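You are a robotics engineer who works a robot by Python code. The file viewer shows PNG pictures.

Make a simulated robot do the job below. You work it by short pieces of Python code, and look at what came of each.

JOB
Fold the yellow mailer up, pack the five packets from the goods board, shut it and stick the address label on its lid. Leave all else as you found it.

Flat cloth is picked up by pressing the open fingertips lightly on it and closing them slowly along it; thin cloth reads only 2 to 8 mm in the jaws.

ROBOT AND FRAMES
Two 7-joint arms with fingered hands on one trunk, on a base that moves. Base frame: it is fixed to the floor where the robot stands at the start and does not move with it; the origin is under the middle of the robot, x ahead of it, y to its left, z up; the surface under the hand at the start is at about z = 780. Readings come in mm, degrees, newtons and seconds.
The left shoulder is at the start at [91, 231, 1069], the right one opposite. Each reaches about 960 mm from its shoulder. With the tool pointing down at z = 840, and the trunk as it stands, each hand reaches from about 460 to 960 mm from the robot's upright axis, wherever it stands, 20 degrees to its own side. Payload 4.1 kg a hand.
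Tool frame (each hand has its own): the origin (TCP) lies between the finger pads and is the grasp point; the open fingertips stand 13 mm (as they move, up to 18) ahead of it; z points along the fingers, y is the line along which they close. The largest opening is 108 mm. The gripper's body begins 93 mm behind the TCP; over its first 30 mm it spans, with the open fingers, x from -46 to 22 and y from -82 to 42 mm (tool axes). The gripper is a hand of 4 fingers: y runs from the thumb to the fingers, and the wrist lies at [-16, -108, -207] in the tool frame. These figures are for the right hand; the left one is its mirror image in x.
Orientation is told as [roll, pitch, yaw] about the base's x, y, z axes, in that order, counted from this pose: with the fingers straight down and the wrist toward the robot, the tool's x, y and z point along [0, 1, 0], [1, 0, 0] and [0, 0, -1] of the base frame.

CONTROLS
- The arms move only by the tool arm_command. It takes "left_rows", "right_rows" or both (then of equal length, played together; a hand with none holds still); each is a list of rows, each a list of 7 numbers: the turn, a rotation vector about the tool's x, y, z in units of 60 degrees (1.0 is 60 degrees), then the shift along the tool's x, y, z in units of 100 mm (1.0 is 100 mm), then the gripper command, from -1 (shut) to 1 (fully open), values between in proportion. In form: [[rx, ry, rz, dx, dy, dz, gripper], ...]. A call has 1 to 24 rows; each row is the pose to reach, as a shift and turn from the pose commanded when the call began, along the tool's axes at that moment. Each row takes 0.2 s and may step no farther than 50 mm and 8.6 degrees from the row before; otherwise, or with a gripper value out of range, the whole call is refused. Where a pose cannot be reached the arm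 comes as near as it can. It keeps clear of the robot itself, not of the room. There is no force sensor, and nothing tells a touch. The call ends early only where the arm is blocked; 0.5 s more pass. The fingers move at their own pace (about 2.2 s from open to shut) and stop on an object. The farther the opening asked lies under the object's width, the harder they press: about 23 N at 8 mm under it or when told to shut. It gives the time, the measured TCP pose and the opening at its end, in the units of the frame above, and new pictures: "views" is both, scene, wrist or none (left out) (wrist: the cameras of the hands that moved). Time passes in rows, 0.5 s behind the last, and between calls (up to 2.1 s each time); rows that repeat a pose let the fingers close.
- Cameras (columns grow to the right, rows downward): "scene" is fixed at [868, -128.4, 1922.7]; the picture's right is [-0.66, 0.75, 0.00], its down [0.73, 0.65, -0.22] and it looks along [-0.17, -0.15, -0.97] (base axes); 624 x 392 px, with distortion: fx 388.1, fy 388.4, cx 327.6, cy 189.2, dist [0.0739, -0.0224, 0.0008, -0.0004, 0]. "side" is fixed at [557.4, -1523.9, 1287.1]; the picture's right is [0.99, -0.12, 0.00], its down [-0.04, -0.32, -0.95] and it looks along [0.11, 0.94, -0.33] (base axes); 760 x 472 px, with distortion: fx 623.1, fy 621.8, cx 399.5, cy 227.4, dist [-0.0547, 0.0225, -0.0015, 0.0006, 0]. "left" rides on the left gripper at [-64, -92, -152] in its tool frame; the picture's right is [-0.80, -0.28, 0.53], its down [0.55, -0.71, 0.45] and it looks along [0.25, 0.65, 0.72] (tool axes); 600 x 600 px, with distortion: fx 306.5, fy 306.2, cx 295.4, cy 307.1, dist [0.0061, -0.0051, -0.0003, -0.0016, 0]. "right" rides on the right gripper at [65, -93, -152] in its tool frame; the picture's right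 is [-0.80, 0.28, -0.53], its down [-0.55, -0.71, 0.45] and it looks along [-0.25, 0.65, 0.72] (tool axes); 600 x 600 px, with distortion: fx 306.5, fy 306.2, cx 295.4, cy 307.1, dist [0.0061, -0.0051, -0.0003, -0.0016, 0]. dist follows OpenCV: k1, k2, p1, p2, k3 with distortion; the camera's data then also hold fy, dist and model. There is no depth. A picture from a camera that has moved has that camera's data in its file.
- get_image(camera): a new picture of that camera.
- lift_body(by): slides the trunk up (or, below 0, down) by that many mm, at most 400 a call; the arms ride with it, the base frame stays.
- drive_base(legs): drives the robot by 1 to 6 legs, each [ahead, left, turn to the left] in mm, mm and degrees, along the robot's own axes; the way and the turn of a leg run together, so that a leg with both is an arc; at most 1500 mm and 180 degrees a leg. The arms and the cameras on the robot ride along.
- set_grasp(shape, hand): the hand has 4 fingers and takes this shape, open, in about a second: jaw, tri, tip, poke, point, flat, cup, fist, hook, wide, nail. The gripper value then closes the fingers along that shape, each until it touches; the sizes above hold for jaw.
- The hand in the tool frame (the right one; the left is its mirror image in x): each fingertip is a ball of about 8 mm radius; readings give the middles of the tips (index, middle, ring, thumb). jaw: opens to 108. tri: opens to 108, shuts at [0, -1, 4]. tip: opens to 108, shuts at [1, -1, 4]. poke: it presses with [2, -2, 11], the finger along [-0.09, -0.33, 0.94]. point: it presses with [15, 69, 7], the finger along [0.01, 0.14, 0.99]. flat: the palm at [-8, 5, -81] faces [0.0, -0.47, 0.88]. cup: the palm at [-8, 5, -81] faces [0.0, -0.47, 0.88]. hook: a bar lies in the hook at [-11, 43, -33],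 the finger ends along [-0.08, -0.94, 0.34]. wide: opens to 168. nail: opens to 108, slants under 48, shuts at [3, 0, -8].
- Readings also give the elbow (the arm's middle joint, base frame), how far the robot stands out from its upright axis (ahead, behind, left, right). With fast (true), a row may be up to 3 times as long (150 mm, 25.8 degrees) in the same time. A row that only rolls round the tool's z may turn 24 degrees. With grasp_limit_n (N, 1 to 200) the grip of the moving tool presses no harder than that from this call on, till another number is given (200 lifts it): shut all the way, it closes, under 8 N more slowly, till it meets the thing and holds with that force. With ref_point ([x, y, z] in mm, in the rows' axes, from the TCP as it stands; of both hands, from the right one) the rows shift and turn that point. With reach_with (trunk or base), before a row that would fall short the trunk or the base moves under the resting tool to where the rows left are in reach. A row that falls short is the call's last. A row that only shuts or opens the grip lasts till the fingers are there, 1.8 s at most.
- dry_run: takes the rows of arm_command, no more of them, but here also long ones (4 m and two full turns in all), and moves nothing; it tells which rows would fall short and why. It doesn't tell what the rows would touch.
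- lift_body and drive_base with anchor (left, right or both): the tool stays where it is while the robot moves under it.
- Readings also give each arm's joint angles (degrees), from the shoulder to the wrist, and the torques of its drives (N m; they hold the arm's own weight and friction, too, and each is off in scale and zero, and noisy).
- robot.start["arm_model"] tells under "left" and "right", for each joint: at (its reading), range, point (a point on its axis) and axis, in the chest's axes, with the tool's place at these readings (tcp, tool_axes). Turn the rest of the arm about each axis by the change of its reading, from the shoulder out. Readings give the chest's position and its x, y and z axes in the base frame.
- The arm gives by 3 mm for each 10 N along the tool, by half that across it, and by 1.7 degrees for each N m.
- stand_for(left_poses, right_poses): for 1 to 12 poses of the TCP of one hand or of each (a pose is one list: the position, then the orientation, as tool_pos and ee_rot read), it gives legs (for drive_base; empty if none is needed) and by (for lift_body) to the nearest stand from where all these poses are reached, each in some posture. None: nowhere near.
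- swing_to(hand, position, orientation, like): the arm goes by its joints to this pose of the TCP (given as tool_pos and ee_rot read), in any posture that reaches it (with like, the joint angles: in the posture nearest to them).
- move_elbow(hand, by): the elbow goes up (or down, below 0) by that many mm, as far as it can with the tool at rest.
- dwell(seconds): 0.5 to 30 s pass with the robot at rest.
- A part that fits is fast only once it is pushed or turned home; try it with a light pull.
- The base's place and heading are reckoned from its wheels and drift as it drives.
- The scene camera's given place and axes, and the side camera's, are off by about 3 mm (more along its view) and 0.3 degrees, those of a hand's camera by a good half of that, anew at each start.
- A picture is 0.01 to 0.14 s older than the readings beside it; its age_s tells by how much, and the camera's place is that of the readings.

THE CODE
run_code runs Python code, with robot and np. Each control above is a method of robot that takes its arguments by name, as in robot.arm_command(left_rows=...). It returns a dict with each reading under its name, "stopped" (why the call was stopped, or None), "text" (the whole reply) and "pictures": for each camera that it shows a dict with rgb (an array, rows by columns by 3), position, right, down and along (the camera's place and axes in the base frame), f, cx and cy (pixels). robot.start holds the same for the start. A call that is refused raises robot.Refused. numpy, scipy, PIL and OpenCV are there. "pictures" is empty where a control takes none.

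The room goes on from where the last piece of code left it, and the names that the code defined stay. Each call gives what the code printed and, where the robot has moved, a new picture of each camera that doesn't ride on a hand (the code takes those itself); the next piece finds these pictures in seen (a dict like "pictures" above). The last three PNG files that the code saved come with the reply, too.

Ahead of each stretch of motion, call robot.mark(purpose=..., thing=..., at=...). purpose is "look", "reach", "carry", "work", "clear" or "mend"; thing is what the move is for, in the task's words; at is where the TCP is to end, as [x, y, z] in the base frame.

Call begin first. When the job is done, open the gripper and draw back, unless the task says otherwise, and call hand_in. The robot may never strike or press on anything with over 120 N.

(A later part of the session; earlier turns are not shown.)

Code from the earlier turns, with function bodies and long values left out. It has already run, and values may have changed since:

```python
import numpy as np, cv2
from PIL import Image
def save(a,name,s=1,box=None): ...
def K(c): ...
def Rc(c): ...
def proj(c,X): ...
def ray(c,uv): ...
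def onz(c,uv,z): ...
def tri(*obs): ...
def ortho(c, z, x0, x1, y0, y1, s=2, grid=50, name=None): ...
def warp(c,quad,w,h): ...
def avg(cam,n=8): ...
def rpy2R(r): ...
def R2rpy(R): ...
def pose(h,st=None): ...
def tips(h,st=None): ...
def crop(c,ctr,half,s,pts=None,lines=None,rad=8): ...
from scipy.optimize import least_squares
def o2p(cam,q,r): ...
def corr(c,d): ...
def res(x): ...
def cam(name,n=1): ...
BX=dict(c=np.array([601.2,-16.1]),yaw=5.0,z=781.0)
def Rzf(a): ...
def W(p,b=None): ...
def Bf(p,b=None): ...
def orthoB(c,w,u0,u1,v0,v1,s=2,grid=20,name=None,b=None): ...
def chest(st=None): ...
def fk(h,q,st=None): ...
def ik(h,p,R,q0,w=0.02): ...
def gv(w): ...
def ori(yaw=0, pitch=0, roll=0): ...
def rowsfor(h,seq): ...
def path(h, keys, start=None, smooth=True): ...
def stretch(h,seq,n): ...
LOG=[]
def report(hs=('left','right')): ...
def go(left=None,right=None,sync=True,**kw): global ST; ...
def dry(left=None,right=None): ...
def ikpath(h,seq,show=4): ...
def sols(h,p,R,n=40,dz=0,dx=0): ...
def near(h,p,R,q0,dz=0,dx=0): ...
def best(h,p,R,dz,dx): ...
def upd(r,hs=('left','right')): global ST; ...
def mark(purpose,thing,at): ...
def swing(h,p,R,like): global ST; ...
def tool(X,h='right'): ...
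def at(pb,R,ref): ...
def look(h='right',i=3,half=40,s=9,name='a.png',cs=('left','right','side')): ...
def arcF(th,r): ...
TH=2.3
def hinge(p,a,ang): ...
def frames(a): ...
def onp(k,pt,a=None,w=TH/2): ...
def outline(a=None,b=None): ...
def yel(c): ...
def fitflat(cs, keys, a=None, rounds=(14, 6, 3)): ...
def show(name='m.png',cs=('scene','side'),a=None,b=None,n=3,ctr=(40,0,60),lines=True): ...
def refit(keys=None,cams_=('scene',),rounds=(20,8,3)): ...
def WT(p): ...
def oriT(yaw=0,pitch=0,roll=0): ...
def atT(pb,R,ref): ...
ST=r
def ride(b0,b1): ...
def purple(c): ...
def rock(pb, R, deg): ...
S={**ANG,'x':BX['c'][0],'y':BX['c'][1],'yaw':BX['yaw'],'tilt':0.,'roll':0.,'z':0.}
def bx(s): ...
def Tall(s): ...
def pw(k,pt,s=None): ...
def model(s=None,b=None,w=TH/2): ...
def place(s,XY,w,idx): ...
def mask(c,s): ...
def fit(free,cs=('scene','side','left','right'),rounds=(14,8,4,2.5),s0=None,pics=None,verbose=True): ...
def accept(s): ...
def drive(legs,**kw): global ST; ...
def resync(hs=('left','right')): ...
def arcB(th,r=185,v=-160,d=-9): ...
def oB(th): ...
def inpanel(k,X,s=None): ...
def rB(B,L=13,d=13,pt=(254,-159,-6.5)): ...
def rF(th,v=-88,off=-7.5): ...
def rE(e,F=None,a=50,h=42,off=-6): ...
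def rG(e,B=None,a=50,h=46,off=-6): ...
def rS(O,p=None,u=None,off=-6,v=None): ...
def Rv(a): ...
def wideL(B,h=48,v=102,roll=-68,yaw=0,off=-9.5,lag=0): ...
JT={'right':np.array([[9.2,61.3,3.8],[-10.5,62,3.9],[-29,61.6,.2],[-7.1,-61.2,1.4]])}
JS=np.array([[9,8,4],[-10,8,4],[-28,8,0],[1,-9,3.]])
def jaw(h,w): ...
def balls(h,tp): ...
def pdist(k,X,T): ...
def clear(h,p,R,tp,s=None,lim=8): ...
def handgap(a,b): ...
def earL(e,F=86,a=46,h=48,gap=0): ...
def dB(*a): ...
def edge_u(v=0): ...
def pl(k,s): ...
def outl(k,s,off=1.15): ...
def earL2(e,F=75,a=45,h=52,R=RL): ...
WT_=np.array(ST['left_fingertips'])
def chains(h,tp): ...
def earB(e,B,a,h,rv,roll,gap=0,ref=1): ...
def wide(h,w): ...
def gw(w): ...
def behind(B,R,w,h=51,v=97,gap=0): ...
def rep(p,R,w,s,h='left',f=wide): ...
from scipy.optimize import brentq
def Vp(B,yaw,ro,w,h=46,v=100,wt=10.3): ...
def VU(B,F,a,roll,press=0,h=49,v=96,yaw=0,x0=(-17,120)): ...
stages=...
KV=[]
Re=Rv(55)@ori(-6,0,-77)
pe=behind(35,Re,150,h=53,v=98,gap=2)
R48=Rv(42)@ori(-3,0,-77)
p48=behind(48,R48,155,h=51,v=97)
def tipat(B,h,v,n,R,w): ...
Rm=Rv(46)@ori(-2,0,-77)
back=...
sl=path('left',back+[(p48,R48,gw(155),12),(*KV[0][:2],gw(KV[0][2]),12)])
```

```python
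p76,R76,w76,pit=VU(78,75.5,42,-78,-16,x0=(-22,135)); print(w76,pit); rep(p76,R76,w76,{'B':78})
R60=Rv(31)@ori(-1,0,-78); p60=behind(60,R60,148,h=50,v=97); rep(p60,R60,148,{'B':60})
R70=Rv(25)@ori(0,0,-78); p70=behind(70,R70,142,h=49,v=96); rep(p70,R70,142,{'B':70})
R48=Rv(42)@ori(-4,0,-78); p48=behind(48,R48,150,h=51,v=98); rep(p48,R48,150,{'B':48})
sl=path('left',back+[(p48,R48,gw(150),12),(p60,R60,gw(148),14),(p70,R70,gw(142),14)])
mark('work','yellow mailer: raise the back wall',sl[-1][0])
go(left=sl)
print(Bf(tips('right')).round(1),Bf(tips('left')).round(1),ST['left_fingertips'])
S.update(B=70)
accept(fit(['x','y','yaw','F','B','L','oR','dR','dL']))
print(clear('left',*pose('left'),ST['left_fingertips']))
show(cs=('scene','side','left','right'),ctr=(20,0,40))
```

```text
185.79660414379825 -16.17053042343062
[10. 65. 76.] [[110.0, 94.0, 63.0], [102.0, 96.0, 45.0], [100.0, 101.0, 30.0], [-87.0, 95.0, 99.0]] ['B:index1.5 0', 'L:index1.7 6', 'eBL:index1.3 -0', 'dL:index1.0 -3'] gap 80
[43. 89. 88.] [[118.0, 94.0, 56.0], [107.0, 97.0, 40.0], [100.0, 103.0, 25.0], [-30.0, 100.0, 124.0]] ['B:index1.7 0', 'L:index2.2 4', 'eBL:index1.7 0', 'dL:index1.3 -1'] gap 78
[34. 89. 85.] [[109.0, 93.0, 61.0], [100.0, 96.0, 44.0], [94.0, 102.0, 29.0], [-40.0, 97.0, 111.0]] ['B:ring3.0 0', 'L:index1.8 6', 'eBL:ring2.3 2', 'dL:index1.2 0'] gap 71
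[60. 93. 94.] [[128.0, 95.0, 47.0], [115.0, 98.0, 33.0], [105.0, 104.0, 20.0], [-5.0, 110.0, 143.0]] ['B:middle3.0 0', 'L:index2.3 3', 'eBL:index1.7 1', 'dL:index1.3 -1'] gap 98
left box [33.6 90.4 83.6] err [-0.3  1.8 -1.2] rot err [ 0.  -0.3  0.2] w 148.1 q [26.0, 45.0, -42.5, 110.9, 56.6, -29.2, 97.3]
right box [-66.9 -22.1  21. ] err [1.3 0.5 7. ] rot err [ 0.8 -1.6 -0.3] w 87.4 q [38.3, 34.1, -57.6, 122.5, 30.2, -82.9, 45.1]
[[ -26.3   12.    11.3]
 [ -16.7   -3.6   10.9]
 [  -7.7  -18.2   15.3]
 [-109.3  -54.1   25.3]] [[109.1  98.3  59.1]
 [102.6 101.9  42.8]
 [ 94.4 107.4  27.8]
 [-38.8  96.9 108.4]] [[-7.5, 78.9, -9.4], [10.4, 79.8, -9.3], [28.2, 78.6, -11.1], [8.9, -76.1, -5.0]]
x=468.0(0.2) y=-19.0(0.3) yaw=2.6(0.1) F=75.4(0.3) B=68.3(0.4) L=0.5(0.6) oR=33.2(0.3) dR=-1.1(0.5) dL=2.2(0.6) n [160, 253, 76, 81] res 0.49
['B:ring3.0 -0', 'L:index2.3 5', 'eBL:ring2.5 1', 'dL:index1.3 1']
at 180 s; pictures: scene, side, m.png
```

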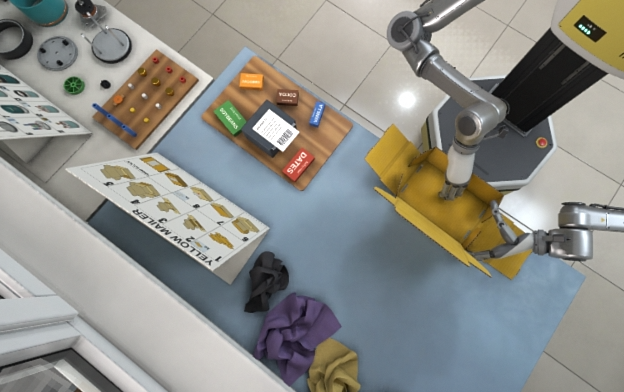

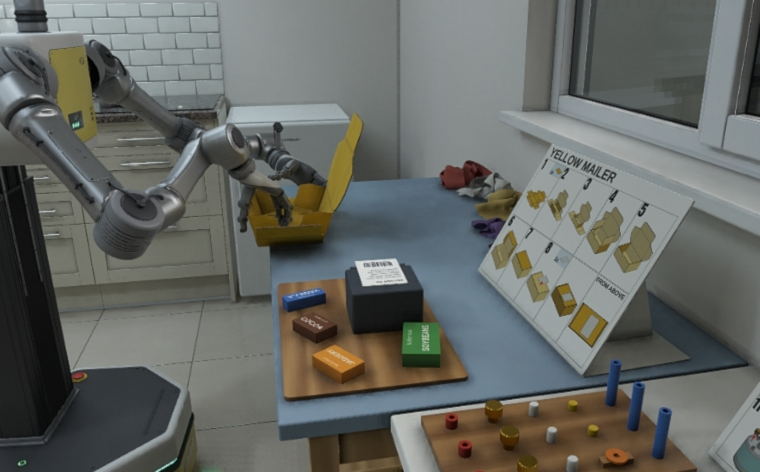

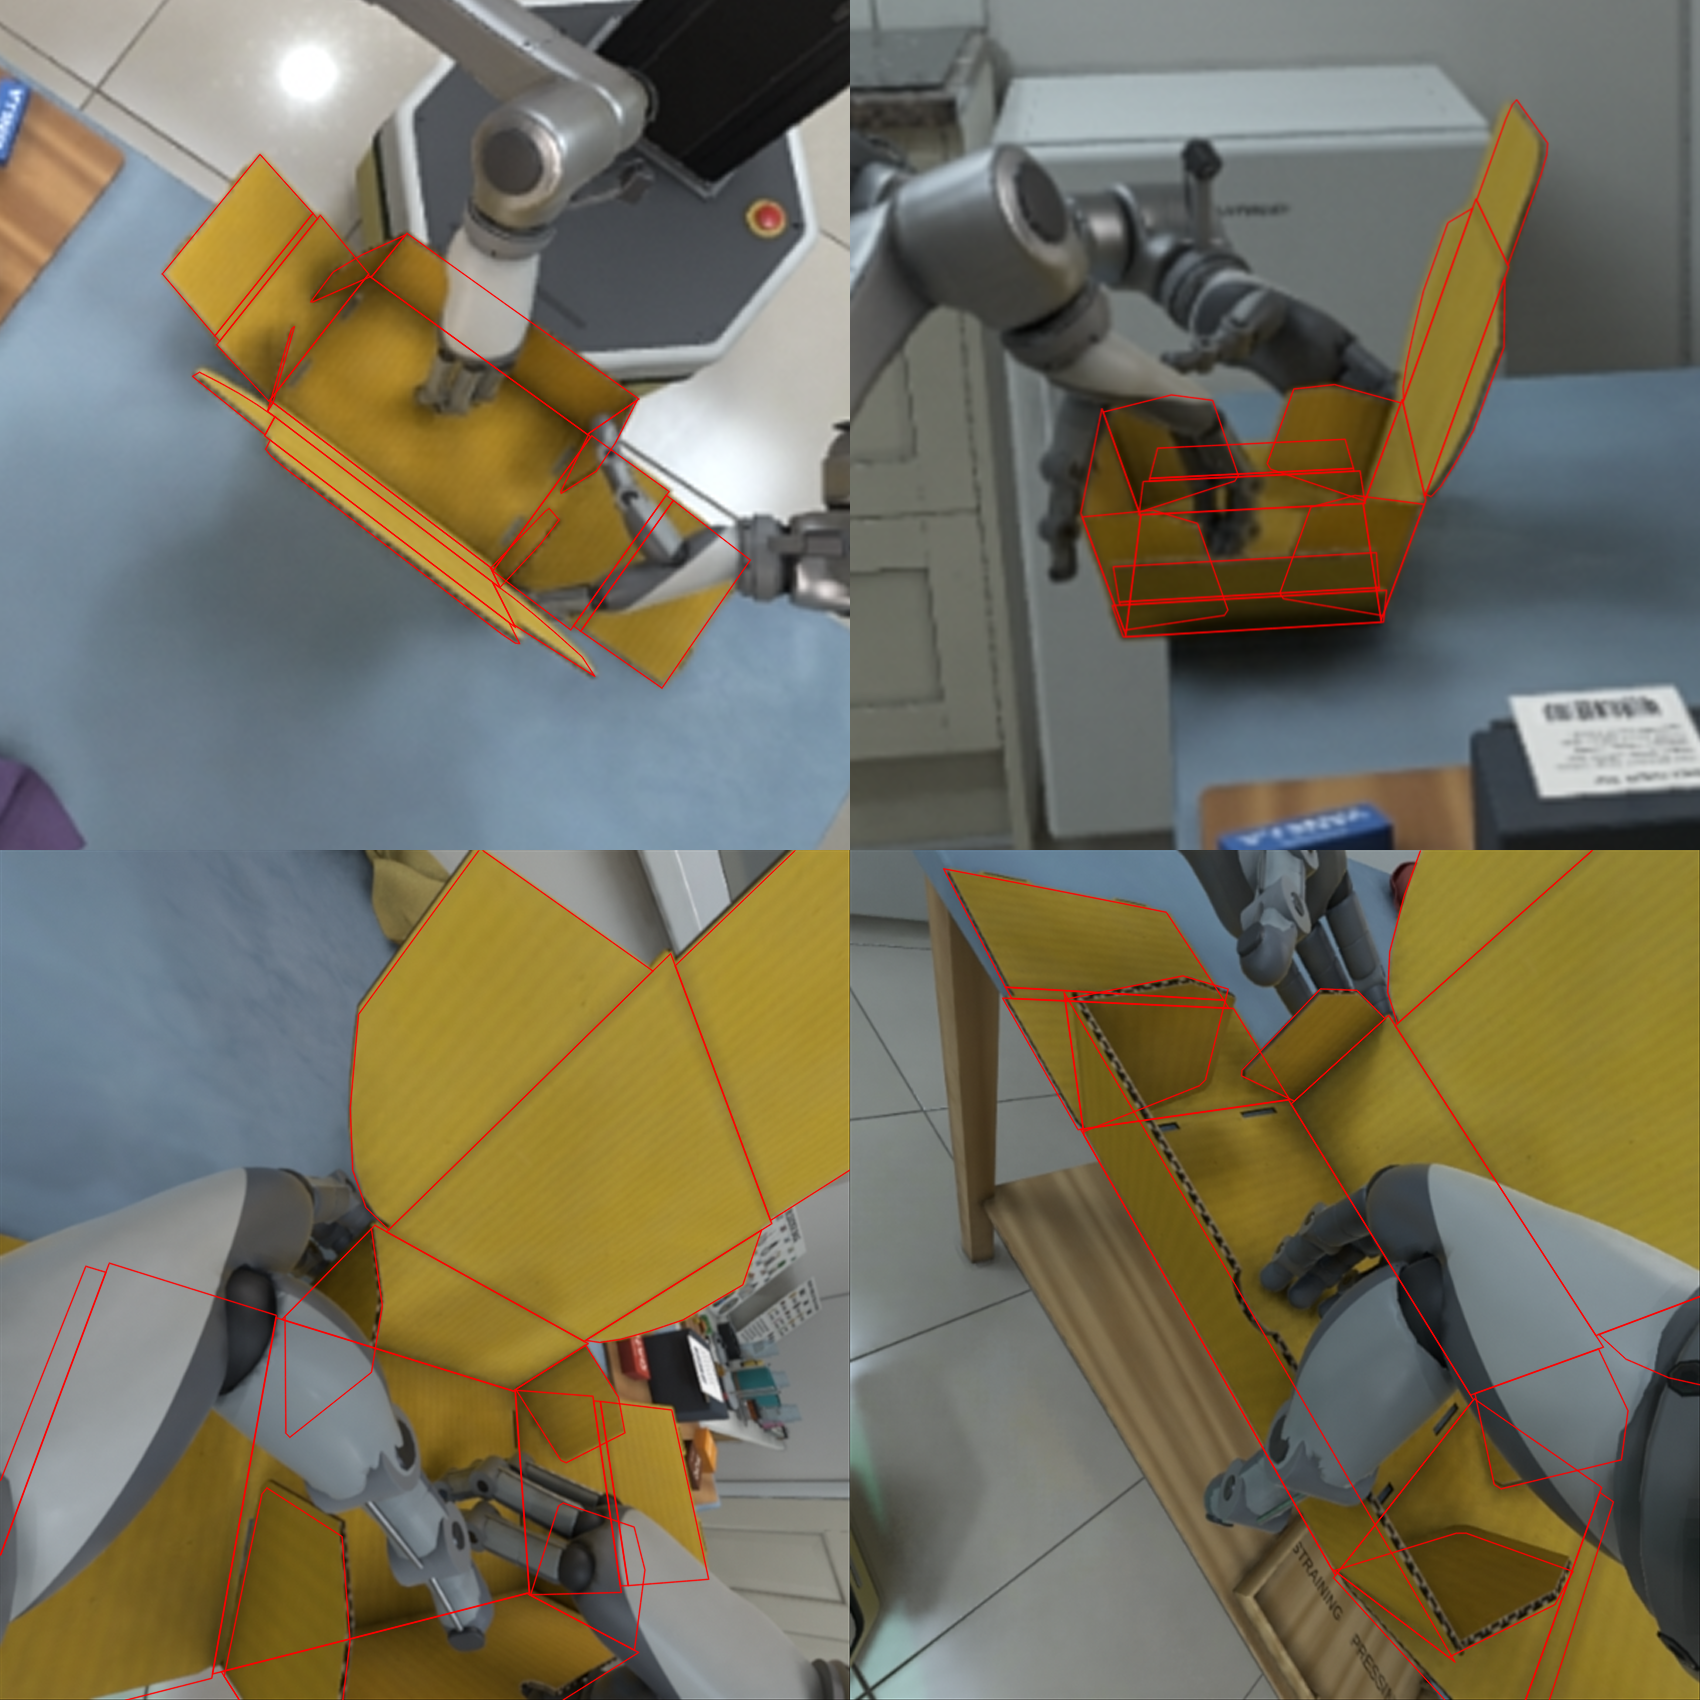

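```python
def wide(h,w):
    ws=[0,72,108,148,166]; J=np.array([JS*[-1,1,1],[[-9.2,42.3,4],[10.2,41.7,3.1],[27.3,43.2,1.1],[5.4,-45.5,2]],JT['left'],[[-8.3,79.5,-9],[10.4,79.5,-8.8],[27.8,79.3,-11],[8.9,-79,-7]],[[-9,90,-18],[10.4,89,-17.5],[27,90,-20.5],[10.2,-89.8,-16.5]]],float)
    t=np.array([[np.interp(w,ws,J[:,i,j]) for j in range(3)] for i in range(4)])
    return t*([1,1,1] if h=='left' else [-1,1,1])
def cross(p,R,tp,s):
    T=Tall({**S,**s}); ch,r=chains('left',tp)[3]; X=ch@R.T+p; Y=(X-T['eFL'][:3,3])@T['eFL'][:3,:3]; n=Y[:,2]-TH/2
    aa=np.interp(0,n,Y[:,1]-114.5); hh=np.interp(0,n,-Y[:,0]-74); return aa,hh-np.interp(0,n,r)-np.interp(aa,[0,46,70],[76,72,60]),np.interp(0,n,[0,1,2,3])
for B in (80,86,90):
  for w in (110,125,140,155):
    R=Rv(16)@ori(0,0,-80); p=behind(B,R,w,h=49,v=97); print(B,w,np.round(cross(p,R,wide('left',w),{'F':75.4}),1),np.round(cross(p,R,wide('left',w),{'F':92.5}),1))
```

```text
80 110 [79.4  4.2  1.8] [53.3 15.6  1.9]
80 125 [71.1  8.7  1.8] [43.7 13.6  1.8]
80 140 [63.3  9.5  1.7] [34.6 14.5  1.8]
80 155 [54.5  9.8  1.6] [24.4 15.6  1.7]
86 110 [76.7  6.7  1.9] [49.9 15.4  1.9]
86 125 [68.3 10.2  1.8] [40.3 14.8  1.9]
86 140 [60.4 10.5  1.7] [31.2 15.7  1.8]
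86 155 [51.4 10.7  1.6] [20.7 16.7  1.7]
90 110 [74.7  8.2  1.9] [47.6 15.1  1.9]
90 125 [66.3 10.8  1.8] [37.9 15.5  1.9]
90 140 [58.4 11.1  1.7] [28.7 16.4  1.8]
90 155 [49.2 11.2  1.6] [18.1 17.3  1.7]
at 180 s; pictures: none, as the robot has not moved
```

```python
def VU(B,F,a,roll,press=0,h=49,v=96,par=2.3,x0=(-15,140,-3)):
    def mk(x):
        R=Rv(-x[0])@ori(x[2],0,roll); return behind(B,R,x[1],h=h,v=v),R
    def f(x):
        p,R=mk(x); aa,g,t=cross(p,R,wide('left',x[1]),{'F':F}); return [aa-a,g+press,25*(t-par)]
    r=least_squares(f,x0,diff_step=1e-3,bounds=([-40,60,-20],[10,166,20])); p,R=mk(r.x); return p,R,r.x[1],r.x,np.round(r.fun,1)
KV=[]
for B,F,a,ro,pr in [(82,75.5,44,-76,-12),(86,75.5,42,-76,-3),(87,77,41,-76,1),(88,84,40,-77,2.5),(89.5,90,40,-78,3.5),(90.5,92.5,40,-78,6)]:
    p,R,w,x,res=VU(B,F,a,ro,pr); KV.append((p,R,w)); ch=chains('left',wide('left',w))[3][0]@R.T; d=(ch[2]-ch[3])@Rzf(BX['yaw'])
    print(B,F,x.round(1),res,'slope %.0f'%np.degrees(np.arctan2(d[2],d[1]))); rep(p,R,w,{'B':B,'F':F})
sl=path('left',[(p,R,gw(w),st_) for (p,R,w),st_ in zip(KV,(10,6,4,4,4,3))])
print(len(sl)); ikpath('left',sl,3); dry(left=sl)
```

```text
82 75.5 [-17.8 154.6  -5.8] [ 0. -0. -0.] slope 18
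[14. 90. 81.] [[98.0, 91.0, 66.0], [92.0, 95.0, 48.0], [88.0, 101.0, 32.0], [-67.0, 112.0, 100.0]] ['B:ring3.0 1', 'L:index1.8 8', 'eBL:middle1.7 3', 'dL:index0.8 -1'] gap 90
86 75.5 [-14.3 148.5  -5.8] [ 0. -0. -0.] slope 22
[13. 93. 77.] [[94.0, 91.0, 67.0], [89.0, 95.0, 49.0], [87.0, 102.0, 33.0], [-66.0, 112.0, 90.0]] ['B:ring3.0 1', 'eBL:ring2.5 4', 'eFL:thumb2.7 3', 'dL:index0.7 1'] gap 89
87 77 [-12.6 142.8  -5.6] [-0.  0.  0.] slope 23
[14. 94. 75.] [[93.0, 91.0, 67.0], [88.0, 95.0, 49.0], [86.0, 101.0, 33.0], [-63.0, 110.0, 85.0]] ['B:ring3.0 1', 'eBL:ring2.5 4', 'eFL:thumb2.7 -2', 'dL:index0.7 1'] gap 86
88 84 [-11.1 128.   -4.9] [ 0. -0. -0.] slope 23
[19. 97. 73.] [[91.0, 90.0, 68.0], [87.0, 94.0, 49.0], [85.0, 101.0, 33.0], [-51.0, 107.0, 79.0]] ['B:ring3.0 1', 'eBL:ring2.5 5', 'eFL:thumb2.5 -4', 'dL:index0.7 4'] gap 80
89.5 90 [ -9.2 114.2  -4.2] [-0. -0.  0.] slope 22
[ 24. 100.  71.] [[88.0, 91.0, 69.0], [86.0, 95.0, 50.0], [84.0, 102.0, 33.0], [-40.0, 106.0, 74.0]] ['B:ring3.0 0', 'eBL:ring2.7 4', 'eFL:thumb2.5 -4', 'dL:index0.7 7'] gap 76
90.5 92.5 [ -7.1 107.4  -3.8] [-0. -0.  0.] slope 22
[ 25. 102.  69.] [[86.0, 92.0, 69.0], [85.0, 96.0, 50.0], [83.0, 103.0, 33.0], [-36.0, 106.0, 69.0]] ['B:ring3.0 0', 'L:index3.0 7', 'eBL:ring2.7 4', 'eFL:thumb2.3 -7', 'dL:index0.7 8'] gap 74
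8
0 [ 27.  46. -45. 110.  61. -25.  91.] err 0.0 elbow [130. 490. 941.]
3 [ 27.  49. -48. 110.  65. -17.  79.] err 0.0 elbow [125. 501. 949.]
6 [ 26.  48. -48. 108.  65. -12.  76.] err 0.0 elbow [121. 499. 944.]
7 [ 26.  48. -49. 107.  64. -11.  75.] err 0.0 elbow [119. 498. 941.]
every row is in reach
left fingertips at the last pose, as now bent (base frame): [[569.0, 90.0, 849.0], [568.0, 94.0, 831.0], [564.0, 98.0, 814.0], [413.0, 93.0, 850.0]]
at 180 s; pictures: scene, side
```

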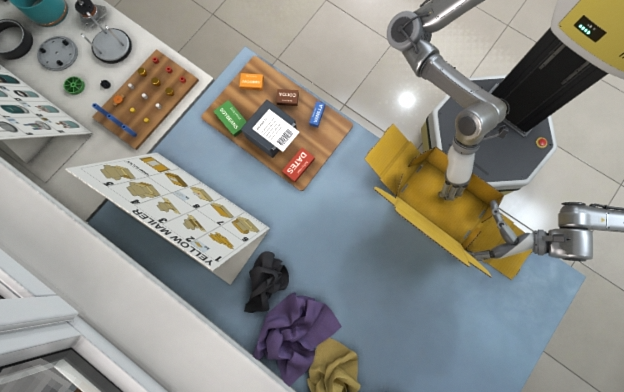

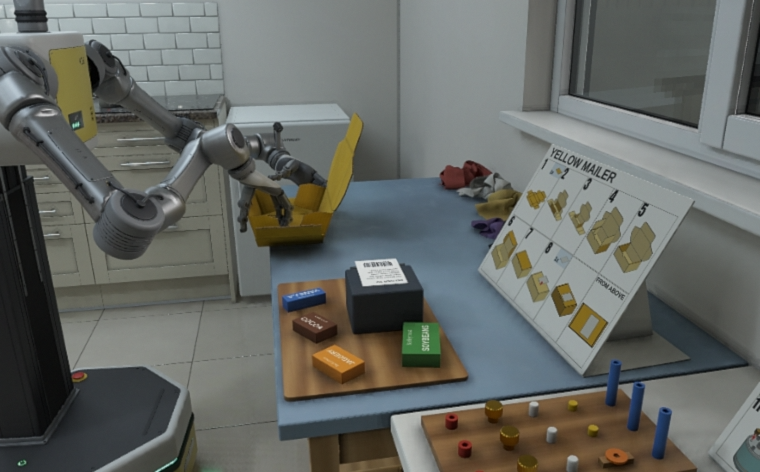

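```python
p,R=pose('left'); tp=np.array(ST['left_fingertips']); ch,rr=chains('left',tp)[3]; X=ch@R.T+p; ims=[]
for k,hf in (('left',150),('right',75),('side',25),('scene',25)):
    c=cam(k,5); ctr=proj(c,X[2]); s_=850/(2*hf)
    im,(x0,y0,s_)=crop(c,ctr,hf,s_,None,[X])
    for Xi,ri in zip(X,rr):
        q=(proj(c,Xi)-[x0,y0])*s_; cv2.circle(im,tuple(int(a) for a in q),int(ri*c['f']/np.linalg.norm(Xi-c['position'])*s_),(255,0,0),1)
    ims.append(cv2.resize(im,(850,850)))
Image.fromarray(np.vstack([np.hstack(ims[:2]),np.hstack(ims[2:])])).save('a.png'); print(ch)
```

```text
[[ -5.   -28.   -95.  ]
 [ -0.37 -47.08 -53.6 ]
 [  4.27 -66.03 -20.26]
 [  8.9  -76.1   -5.  ]]
at 180 s; pictures: a.png
```

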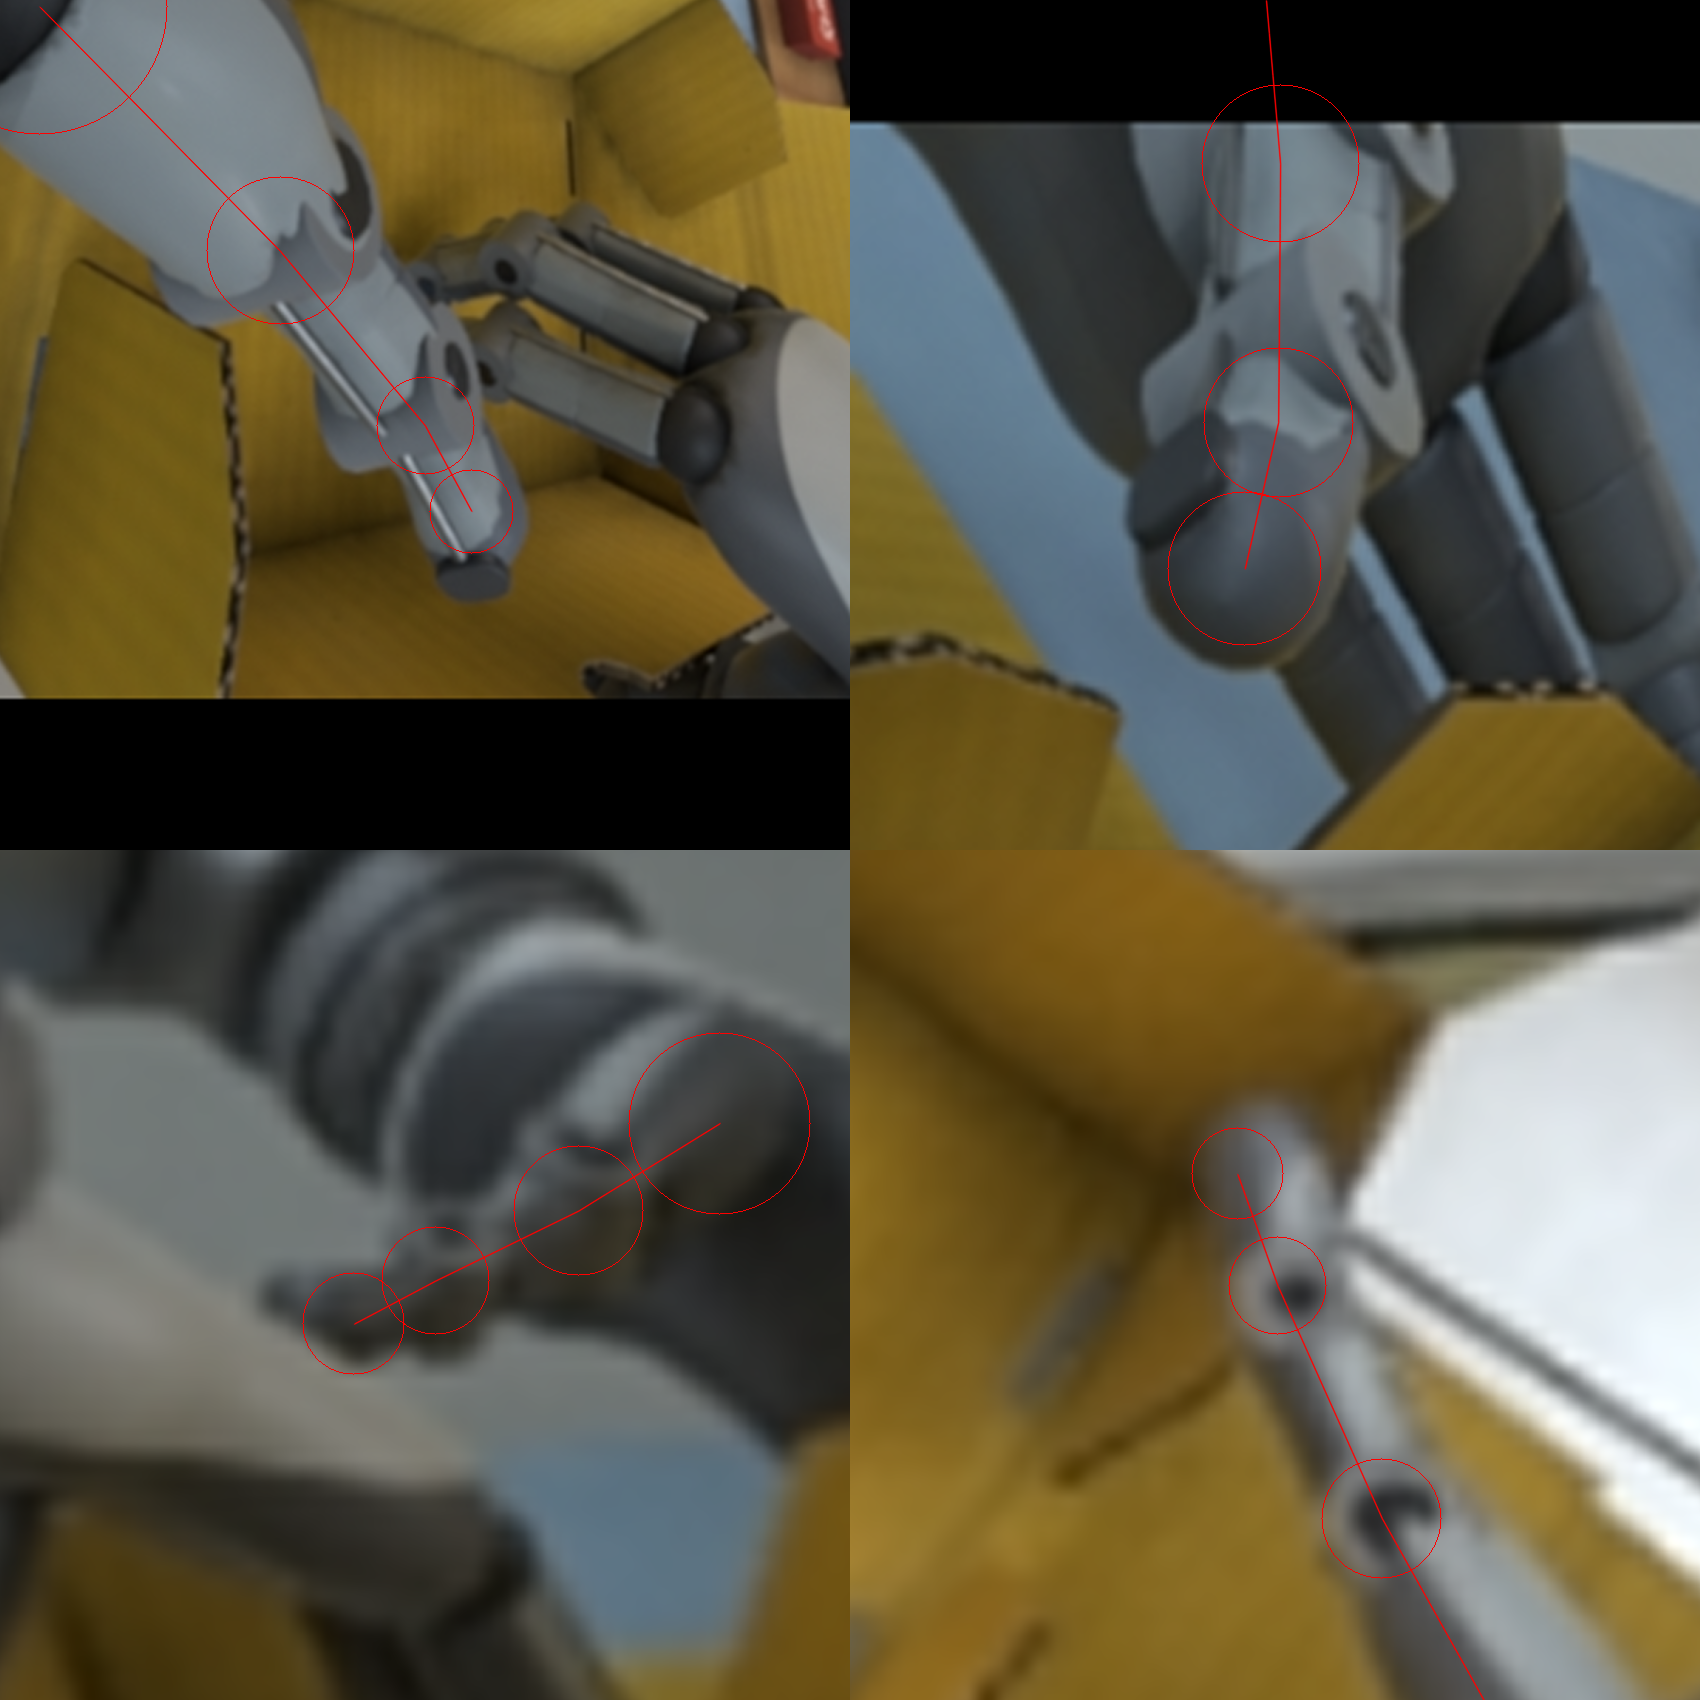

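```python
KV=[]
for B,F,a,ro,pr in [(82,75.5,44,-80,-12),(86,75.5,42,-82,-3),(87,77,41,-82,0),(88,84,40,-83,2),(89.5,90,40,-84,3),(90.5,92.5,40,-84,5)]:
    p,R,w,x,res=VU(B,F,a,ro,pr,par=2.35); KV.append((p,R,w))
rep(*KV[-1],{'B':90.5,'F':92.5}); print(Bf(KV[-1][0]+KV[-1][1]@np.array([16,-108,-207])))
sl=path('left',[(p,R,gw(w),st_) for (p,R,w),st_ in zip(KV,(8,4,2.5,2.5,2.5,2))]); print(len(sl))
mark('work','yellow mailer: set both long walls upright',sl[-1][0])
go(left=sl)
print(Bf(tips('right')).round(1),Bf(tips('left')).round(1),ST['left_fingertips'])
S.update(B=89,F=90,oR=12)
accept(fit(['x','y','yaw','F','B','L','oR','dR','dL']))
print(clear('left',*pose('left'),ST['left_fingertips']))
show(cs=('scene','side','left','right'),ctr=(20,0,40))
```

```text
[ 26. 103.  70.] [[88.0, 94.0, 70.0], [86.0, 96.0, 50.0], [83.0, 102.0, 32.0], [-36.0, 106.0, 72.0]] ['B:ring3.0 0', 'eBL:ring2.5 5', 'eFL:thumb2.5 -6'] gap 75
[-65.99 317.14  89.56]
11
left box [ 28.5 106.2  71.4] err [2.4 3.3 1.3] rot err [-0.1  0.8  0.1] w 124.6 q [30.8, 52.3, -56.3, 106.7, 80.5, -0.2, 68.0]
right box [-66.9 -22.8  20.6] err [1.3 0.7 6.6] rot err [ 0.7 -1.7 -0.1] w 86.7 q [38.3, 34.1, -57.7, 122.2, 30.1, -82.6, 44.9]
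[[ -26.5   11.5   10.9]
 [ -16.8   -4.1   10.5]
 [  -7.7  -18.6   15. ]
 [-109.1  -55.    25. ]] [[ 90.8 101.6  69.4]
 [ 92.5 103.6  50.6]
 [ 98.  112.6  33.6]
 [-14.8 106.8  73.7]] [[-8.0, 62.0, -0.2], [10.4, 66.5, -0.7], [27.2, 74.1, -8.5], [4.4, -43.0, 2.7]]
x=466.6(0.2) y=-19.2(0.3) yaw=2.9(0.1) F=92.4(0.2) B=82.8(0.4) L=-1.4(0.6) oR=0.1(0.2) dR=-2.7(0.5) dL=-0.9(0.6) n [190, 255, 80, 81] res 0.46
['B:index3.0 1', 'L:index3.0 4', 'eBL:index2.5 6', 'eFL:thumb2.5 3', 'dL:index2.8 6']
at 184 s; pictures: scene, side, m.png
```

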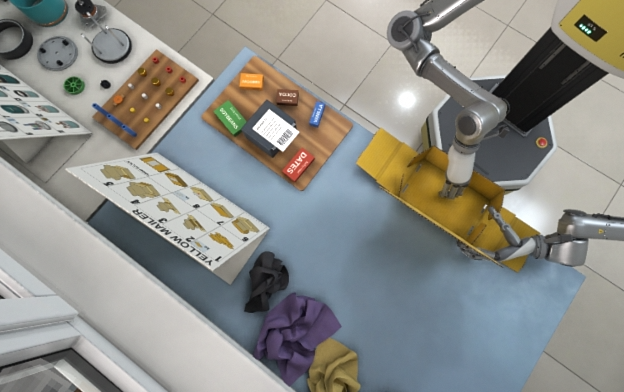

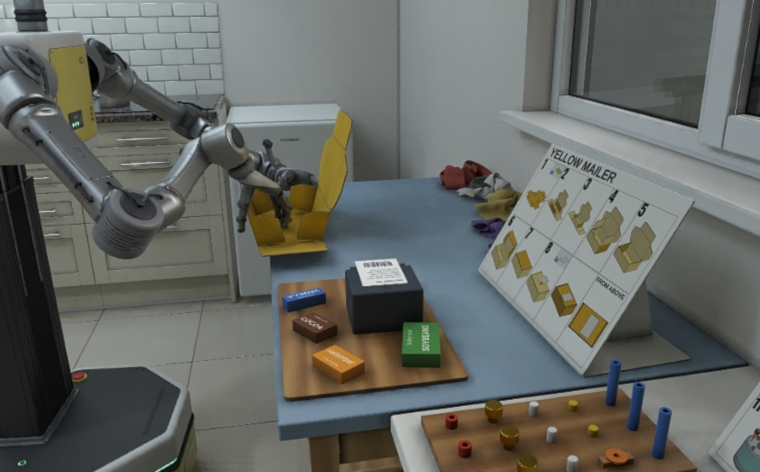

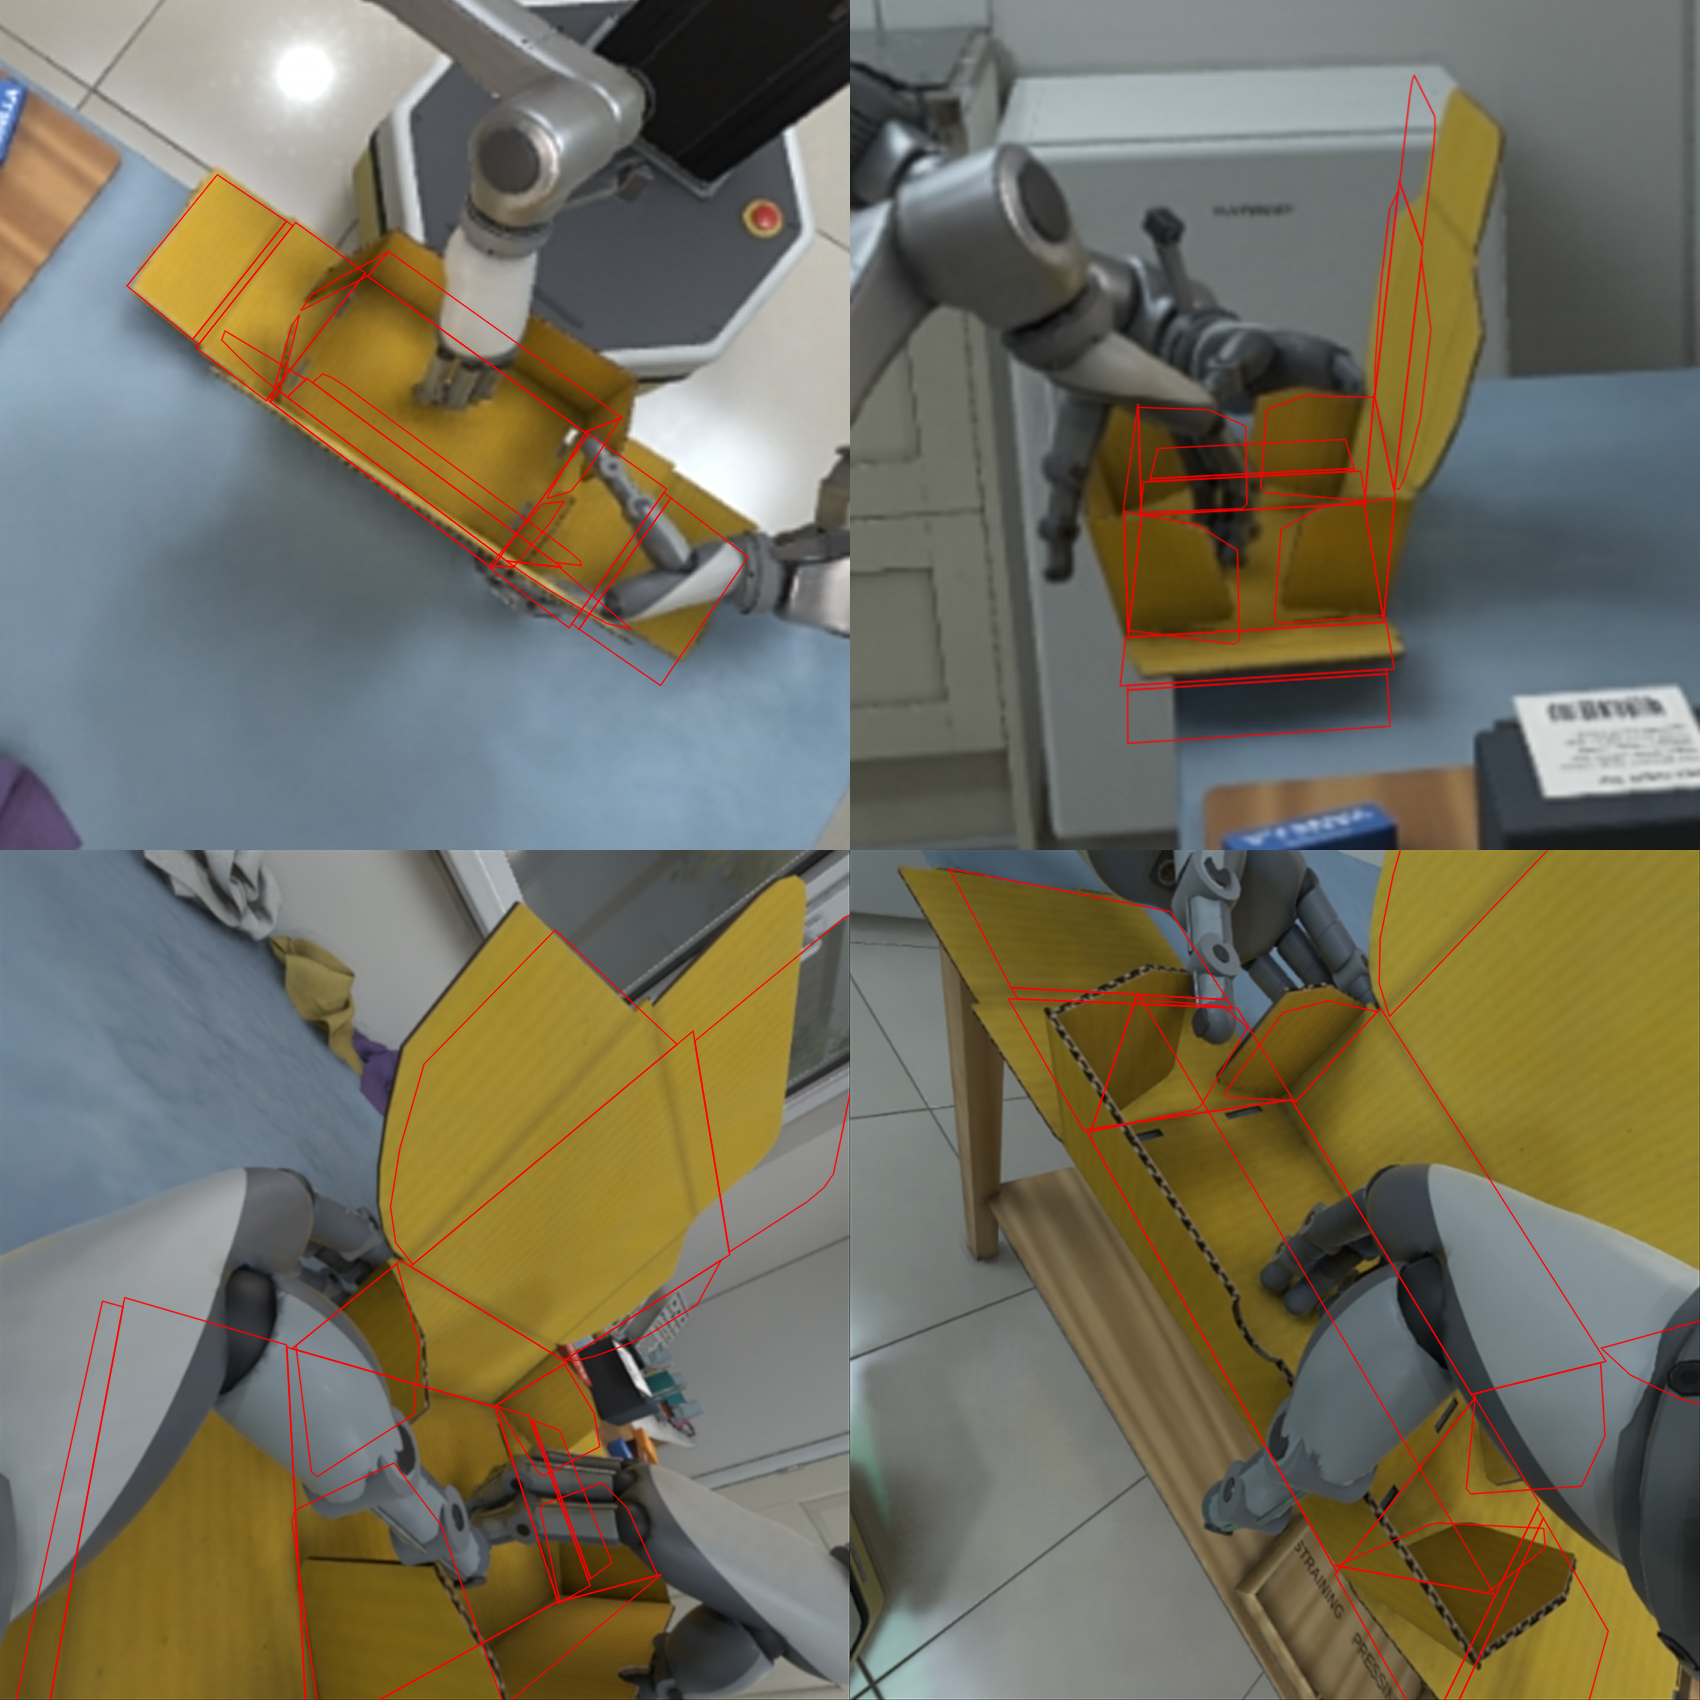

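```python
S.update(F=73,B=76,oR=20,yaw=8.5,x=458,y=-19,L=0,dR=0,dL=0)
accept(fit(['x','y','yaw','F','B','L','oR','dR','dL'],rounds=(20,14,8,4,2.5)))
print(Bf(tips('right')).round(1),Bf(tips('left')).round(1))
print(clear('left',*pose('left'),ST['left_fingertips']),clear('right',*pose('right'),ST['right_fingertips']))
show(cs=('scene','side','left','right'),ctr=(20,0,40))
for r in LOG[-8:]: print(r.get('time'),r['left_joint torques'] if 'left_joint torques' in r else [k for k in r.keys()])
```

```text
x=459.2(0.2) y=-19.0(0.3) yaw=6.6(0.1) F=76.4(0.3) B=70.2(0.3) L=4.4(0.4) oR=11.7(0.1) dR=1.0(0.4) dL=3.0(0.5) n [246, 224, 111, 72] res 0.45
[[ -16.9   12.3   10.9]
 [  -8.4   -3.8   10.5]
 [  -0.3  -19.    15. ]
 [-104.   -48.1   25. ]] [[106.5  93.9  69.4]
 [108.3  95.8  50.6]
 [114.5 104.4  33.6]
 [  1.6 106.6  73.7]]
['B:index3.0 -2', 'L:index3.0 -1', 'eBL:index1.7 6', 'dL:index2.3 3'] ['floor:middle3.0 0', 'F:thumb1.2 -10', 'table:middle3.0 3']
159.2 [14.4, 4.87, 2.4, 0.32, 0.2, -1.17, -0.68]
164.1 [10.34, 8.25, 5.67, 5.92, -0.84, 0.58, -0.55]
167.3 [11.41, 5.25, 4.19, 6.88, -0.59, 0.77, -0.65]
171.1 [12.18, 7.29, 5.53, 5.83, -0.72, 0.73, -0.64]
172.0 [11.5, 7.1, 5.6, 5.85, -0.73, 0.62, -0.7]
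176.9 [17.38, 6.51, 7.54, 4.22, -0.72, 0.4, -0.6]
180.2 [16.92, 6.65, 7.42, 5.36, -0.47, 0.76, -0.73]
182.9 [11.97, 9.23, 3.29, 2.51, -0.81, -1.06, -1.36]
at 184 s; pictures: m.png
```

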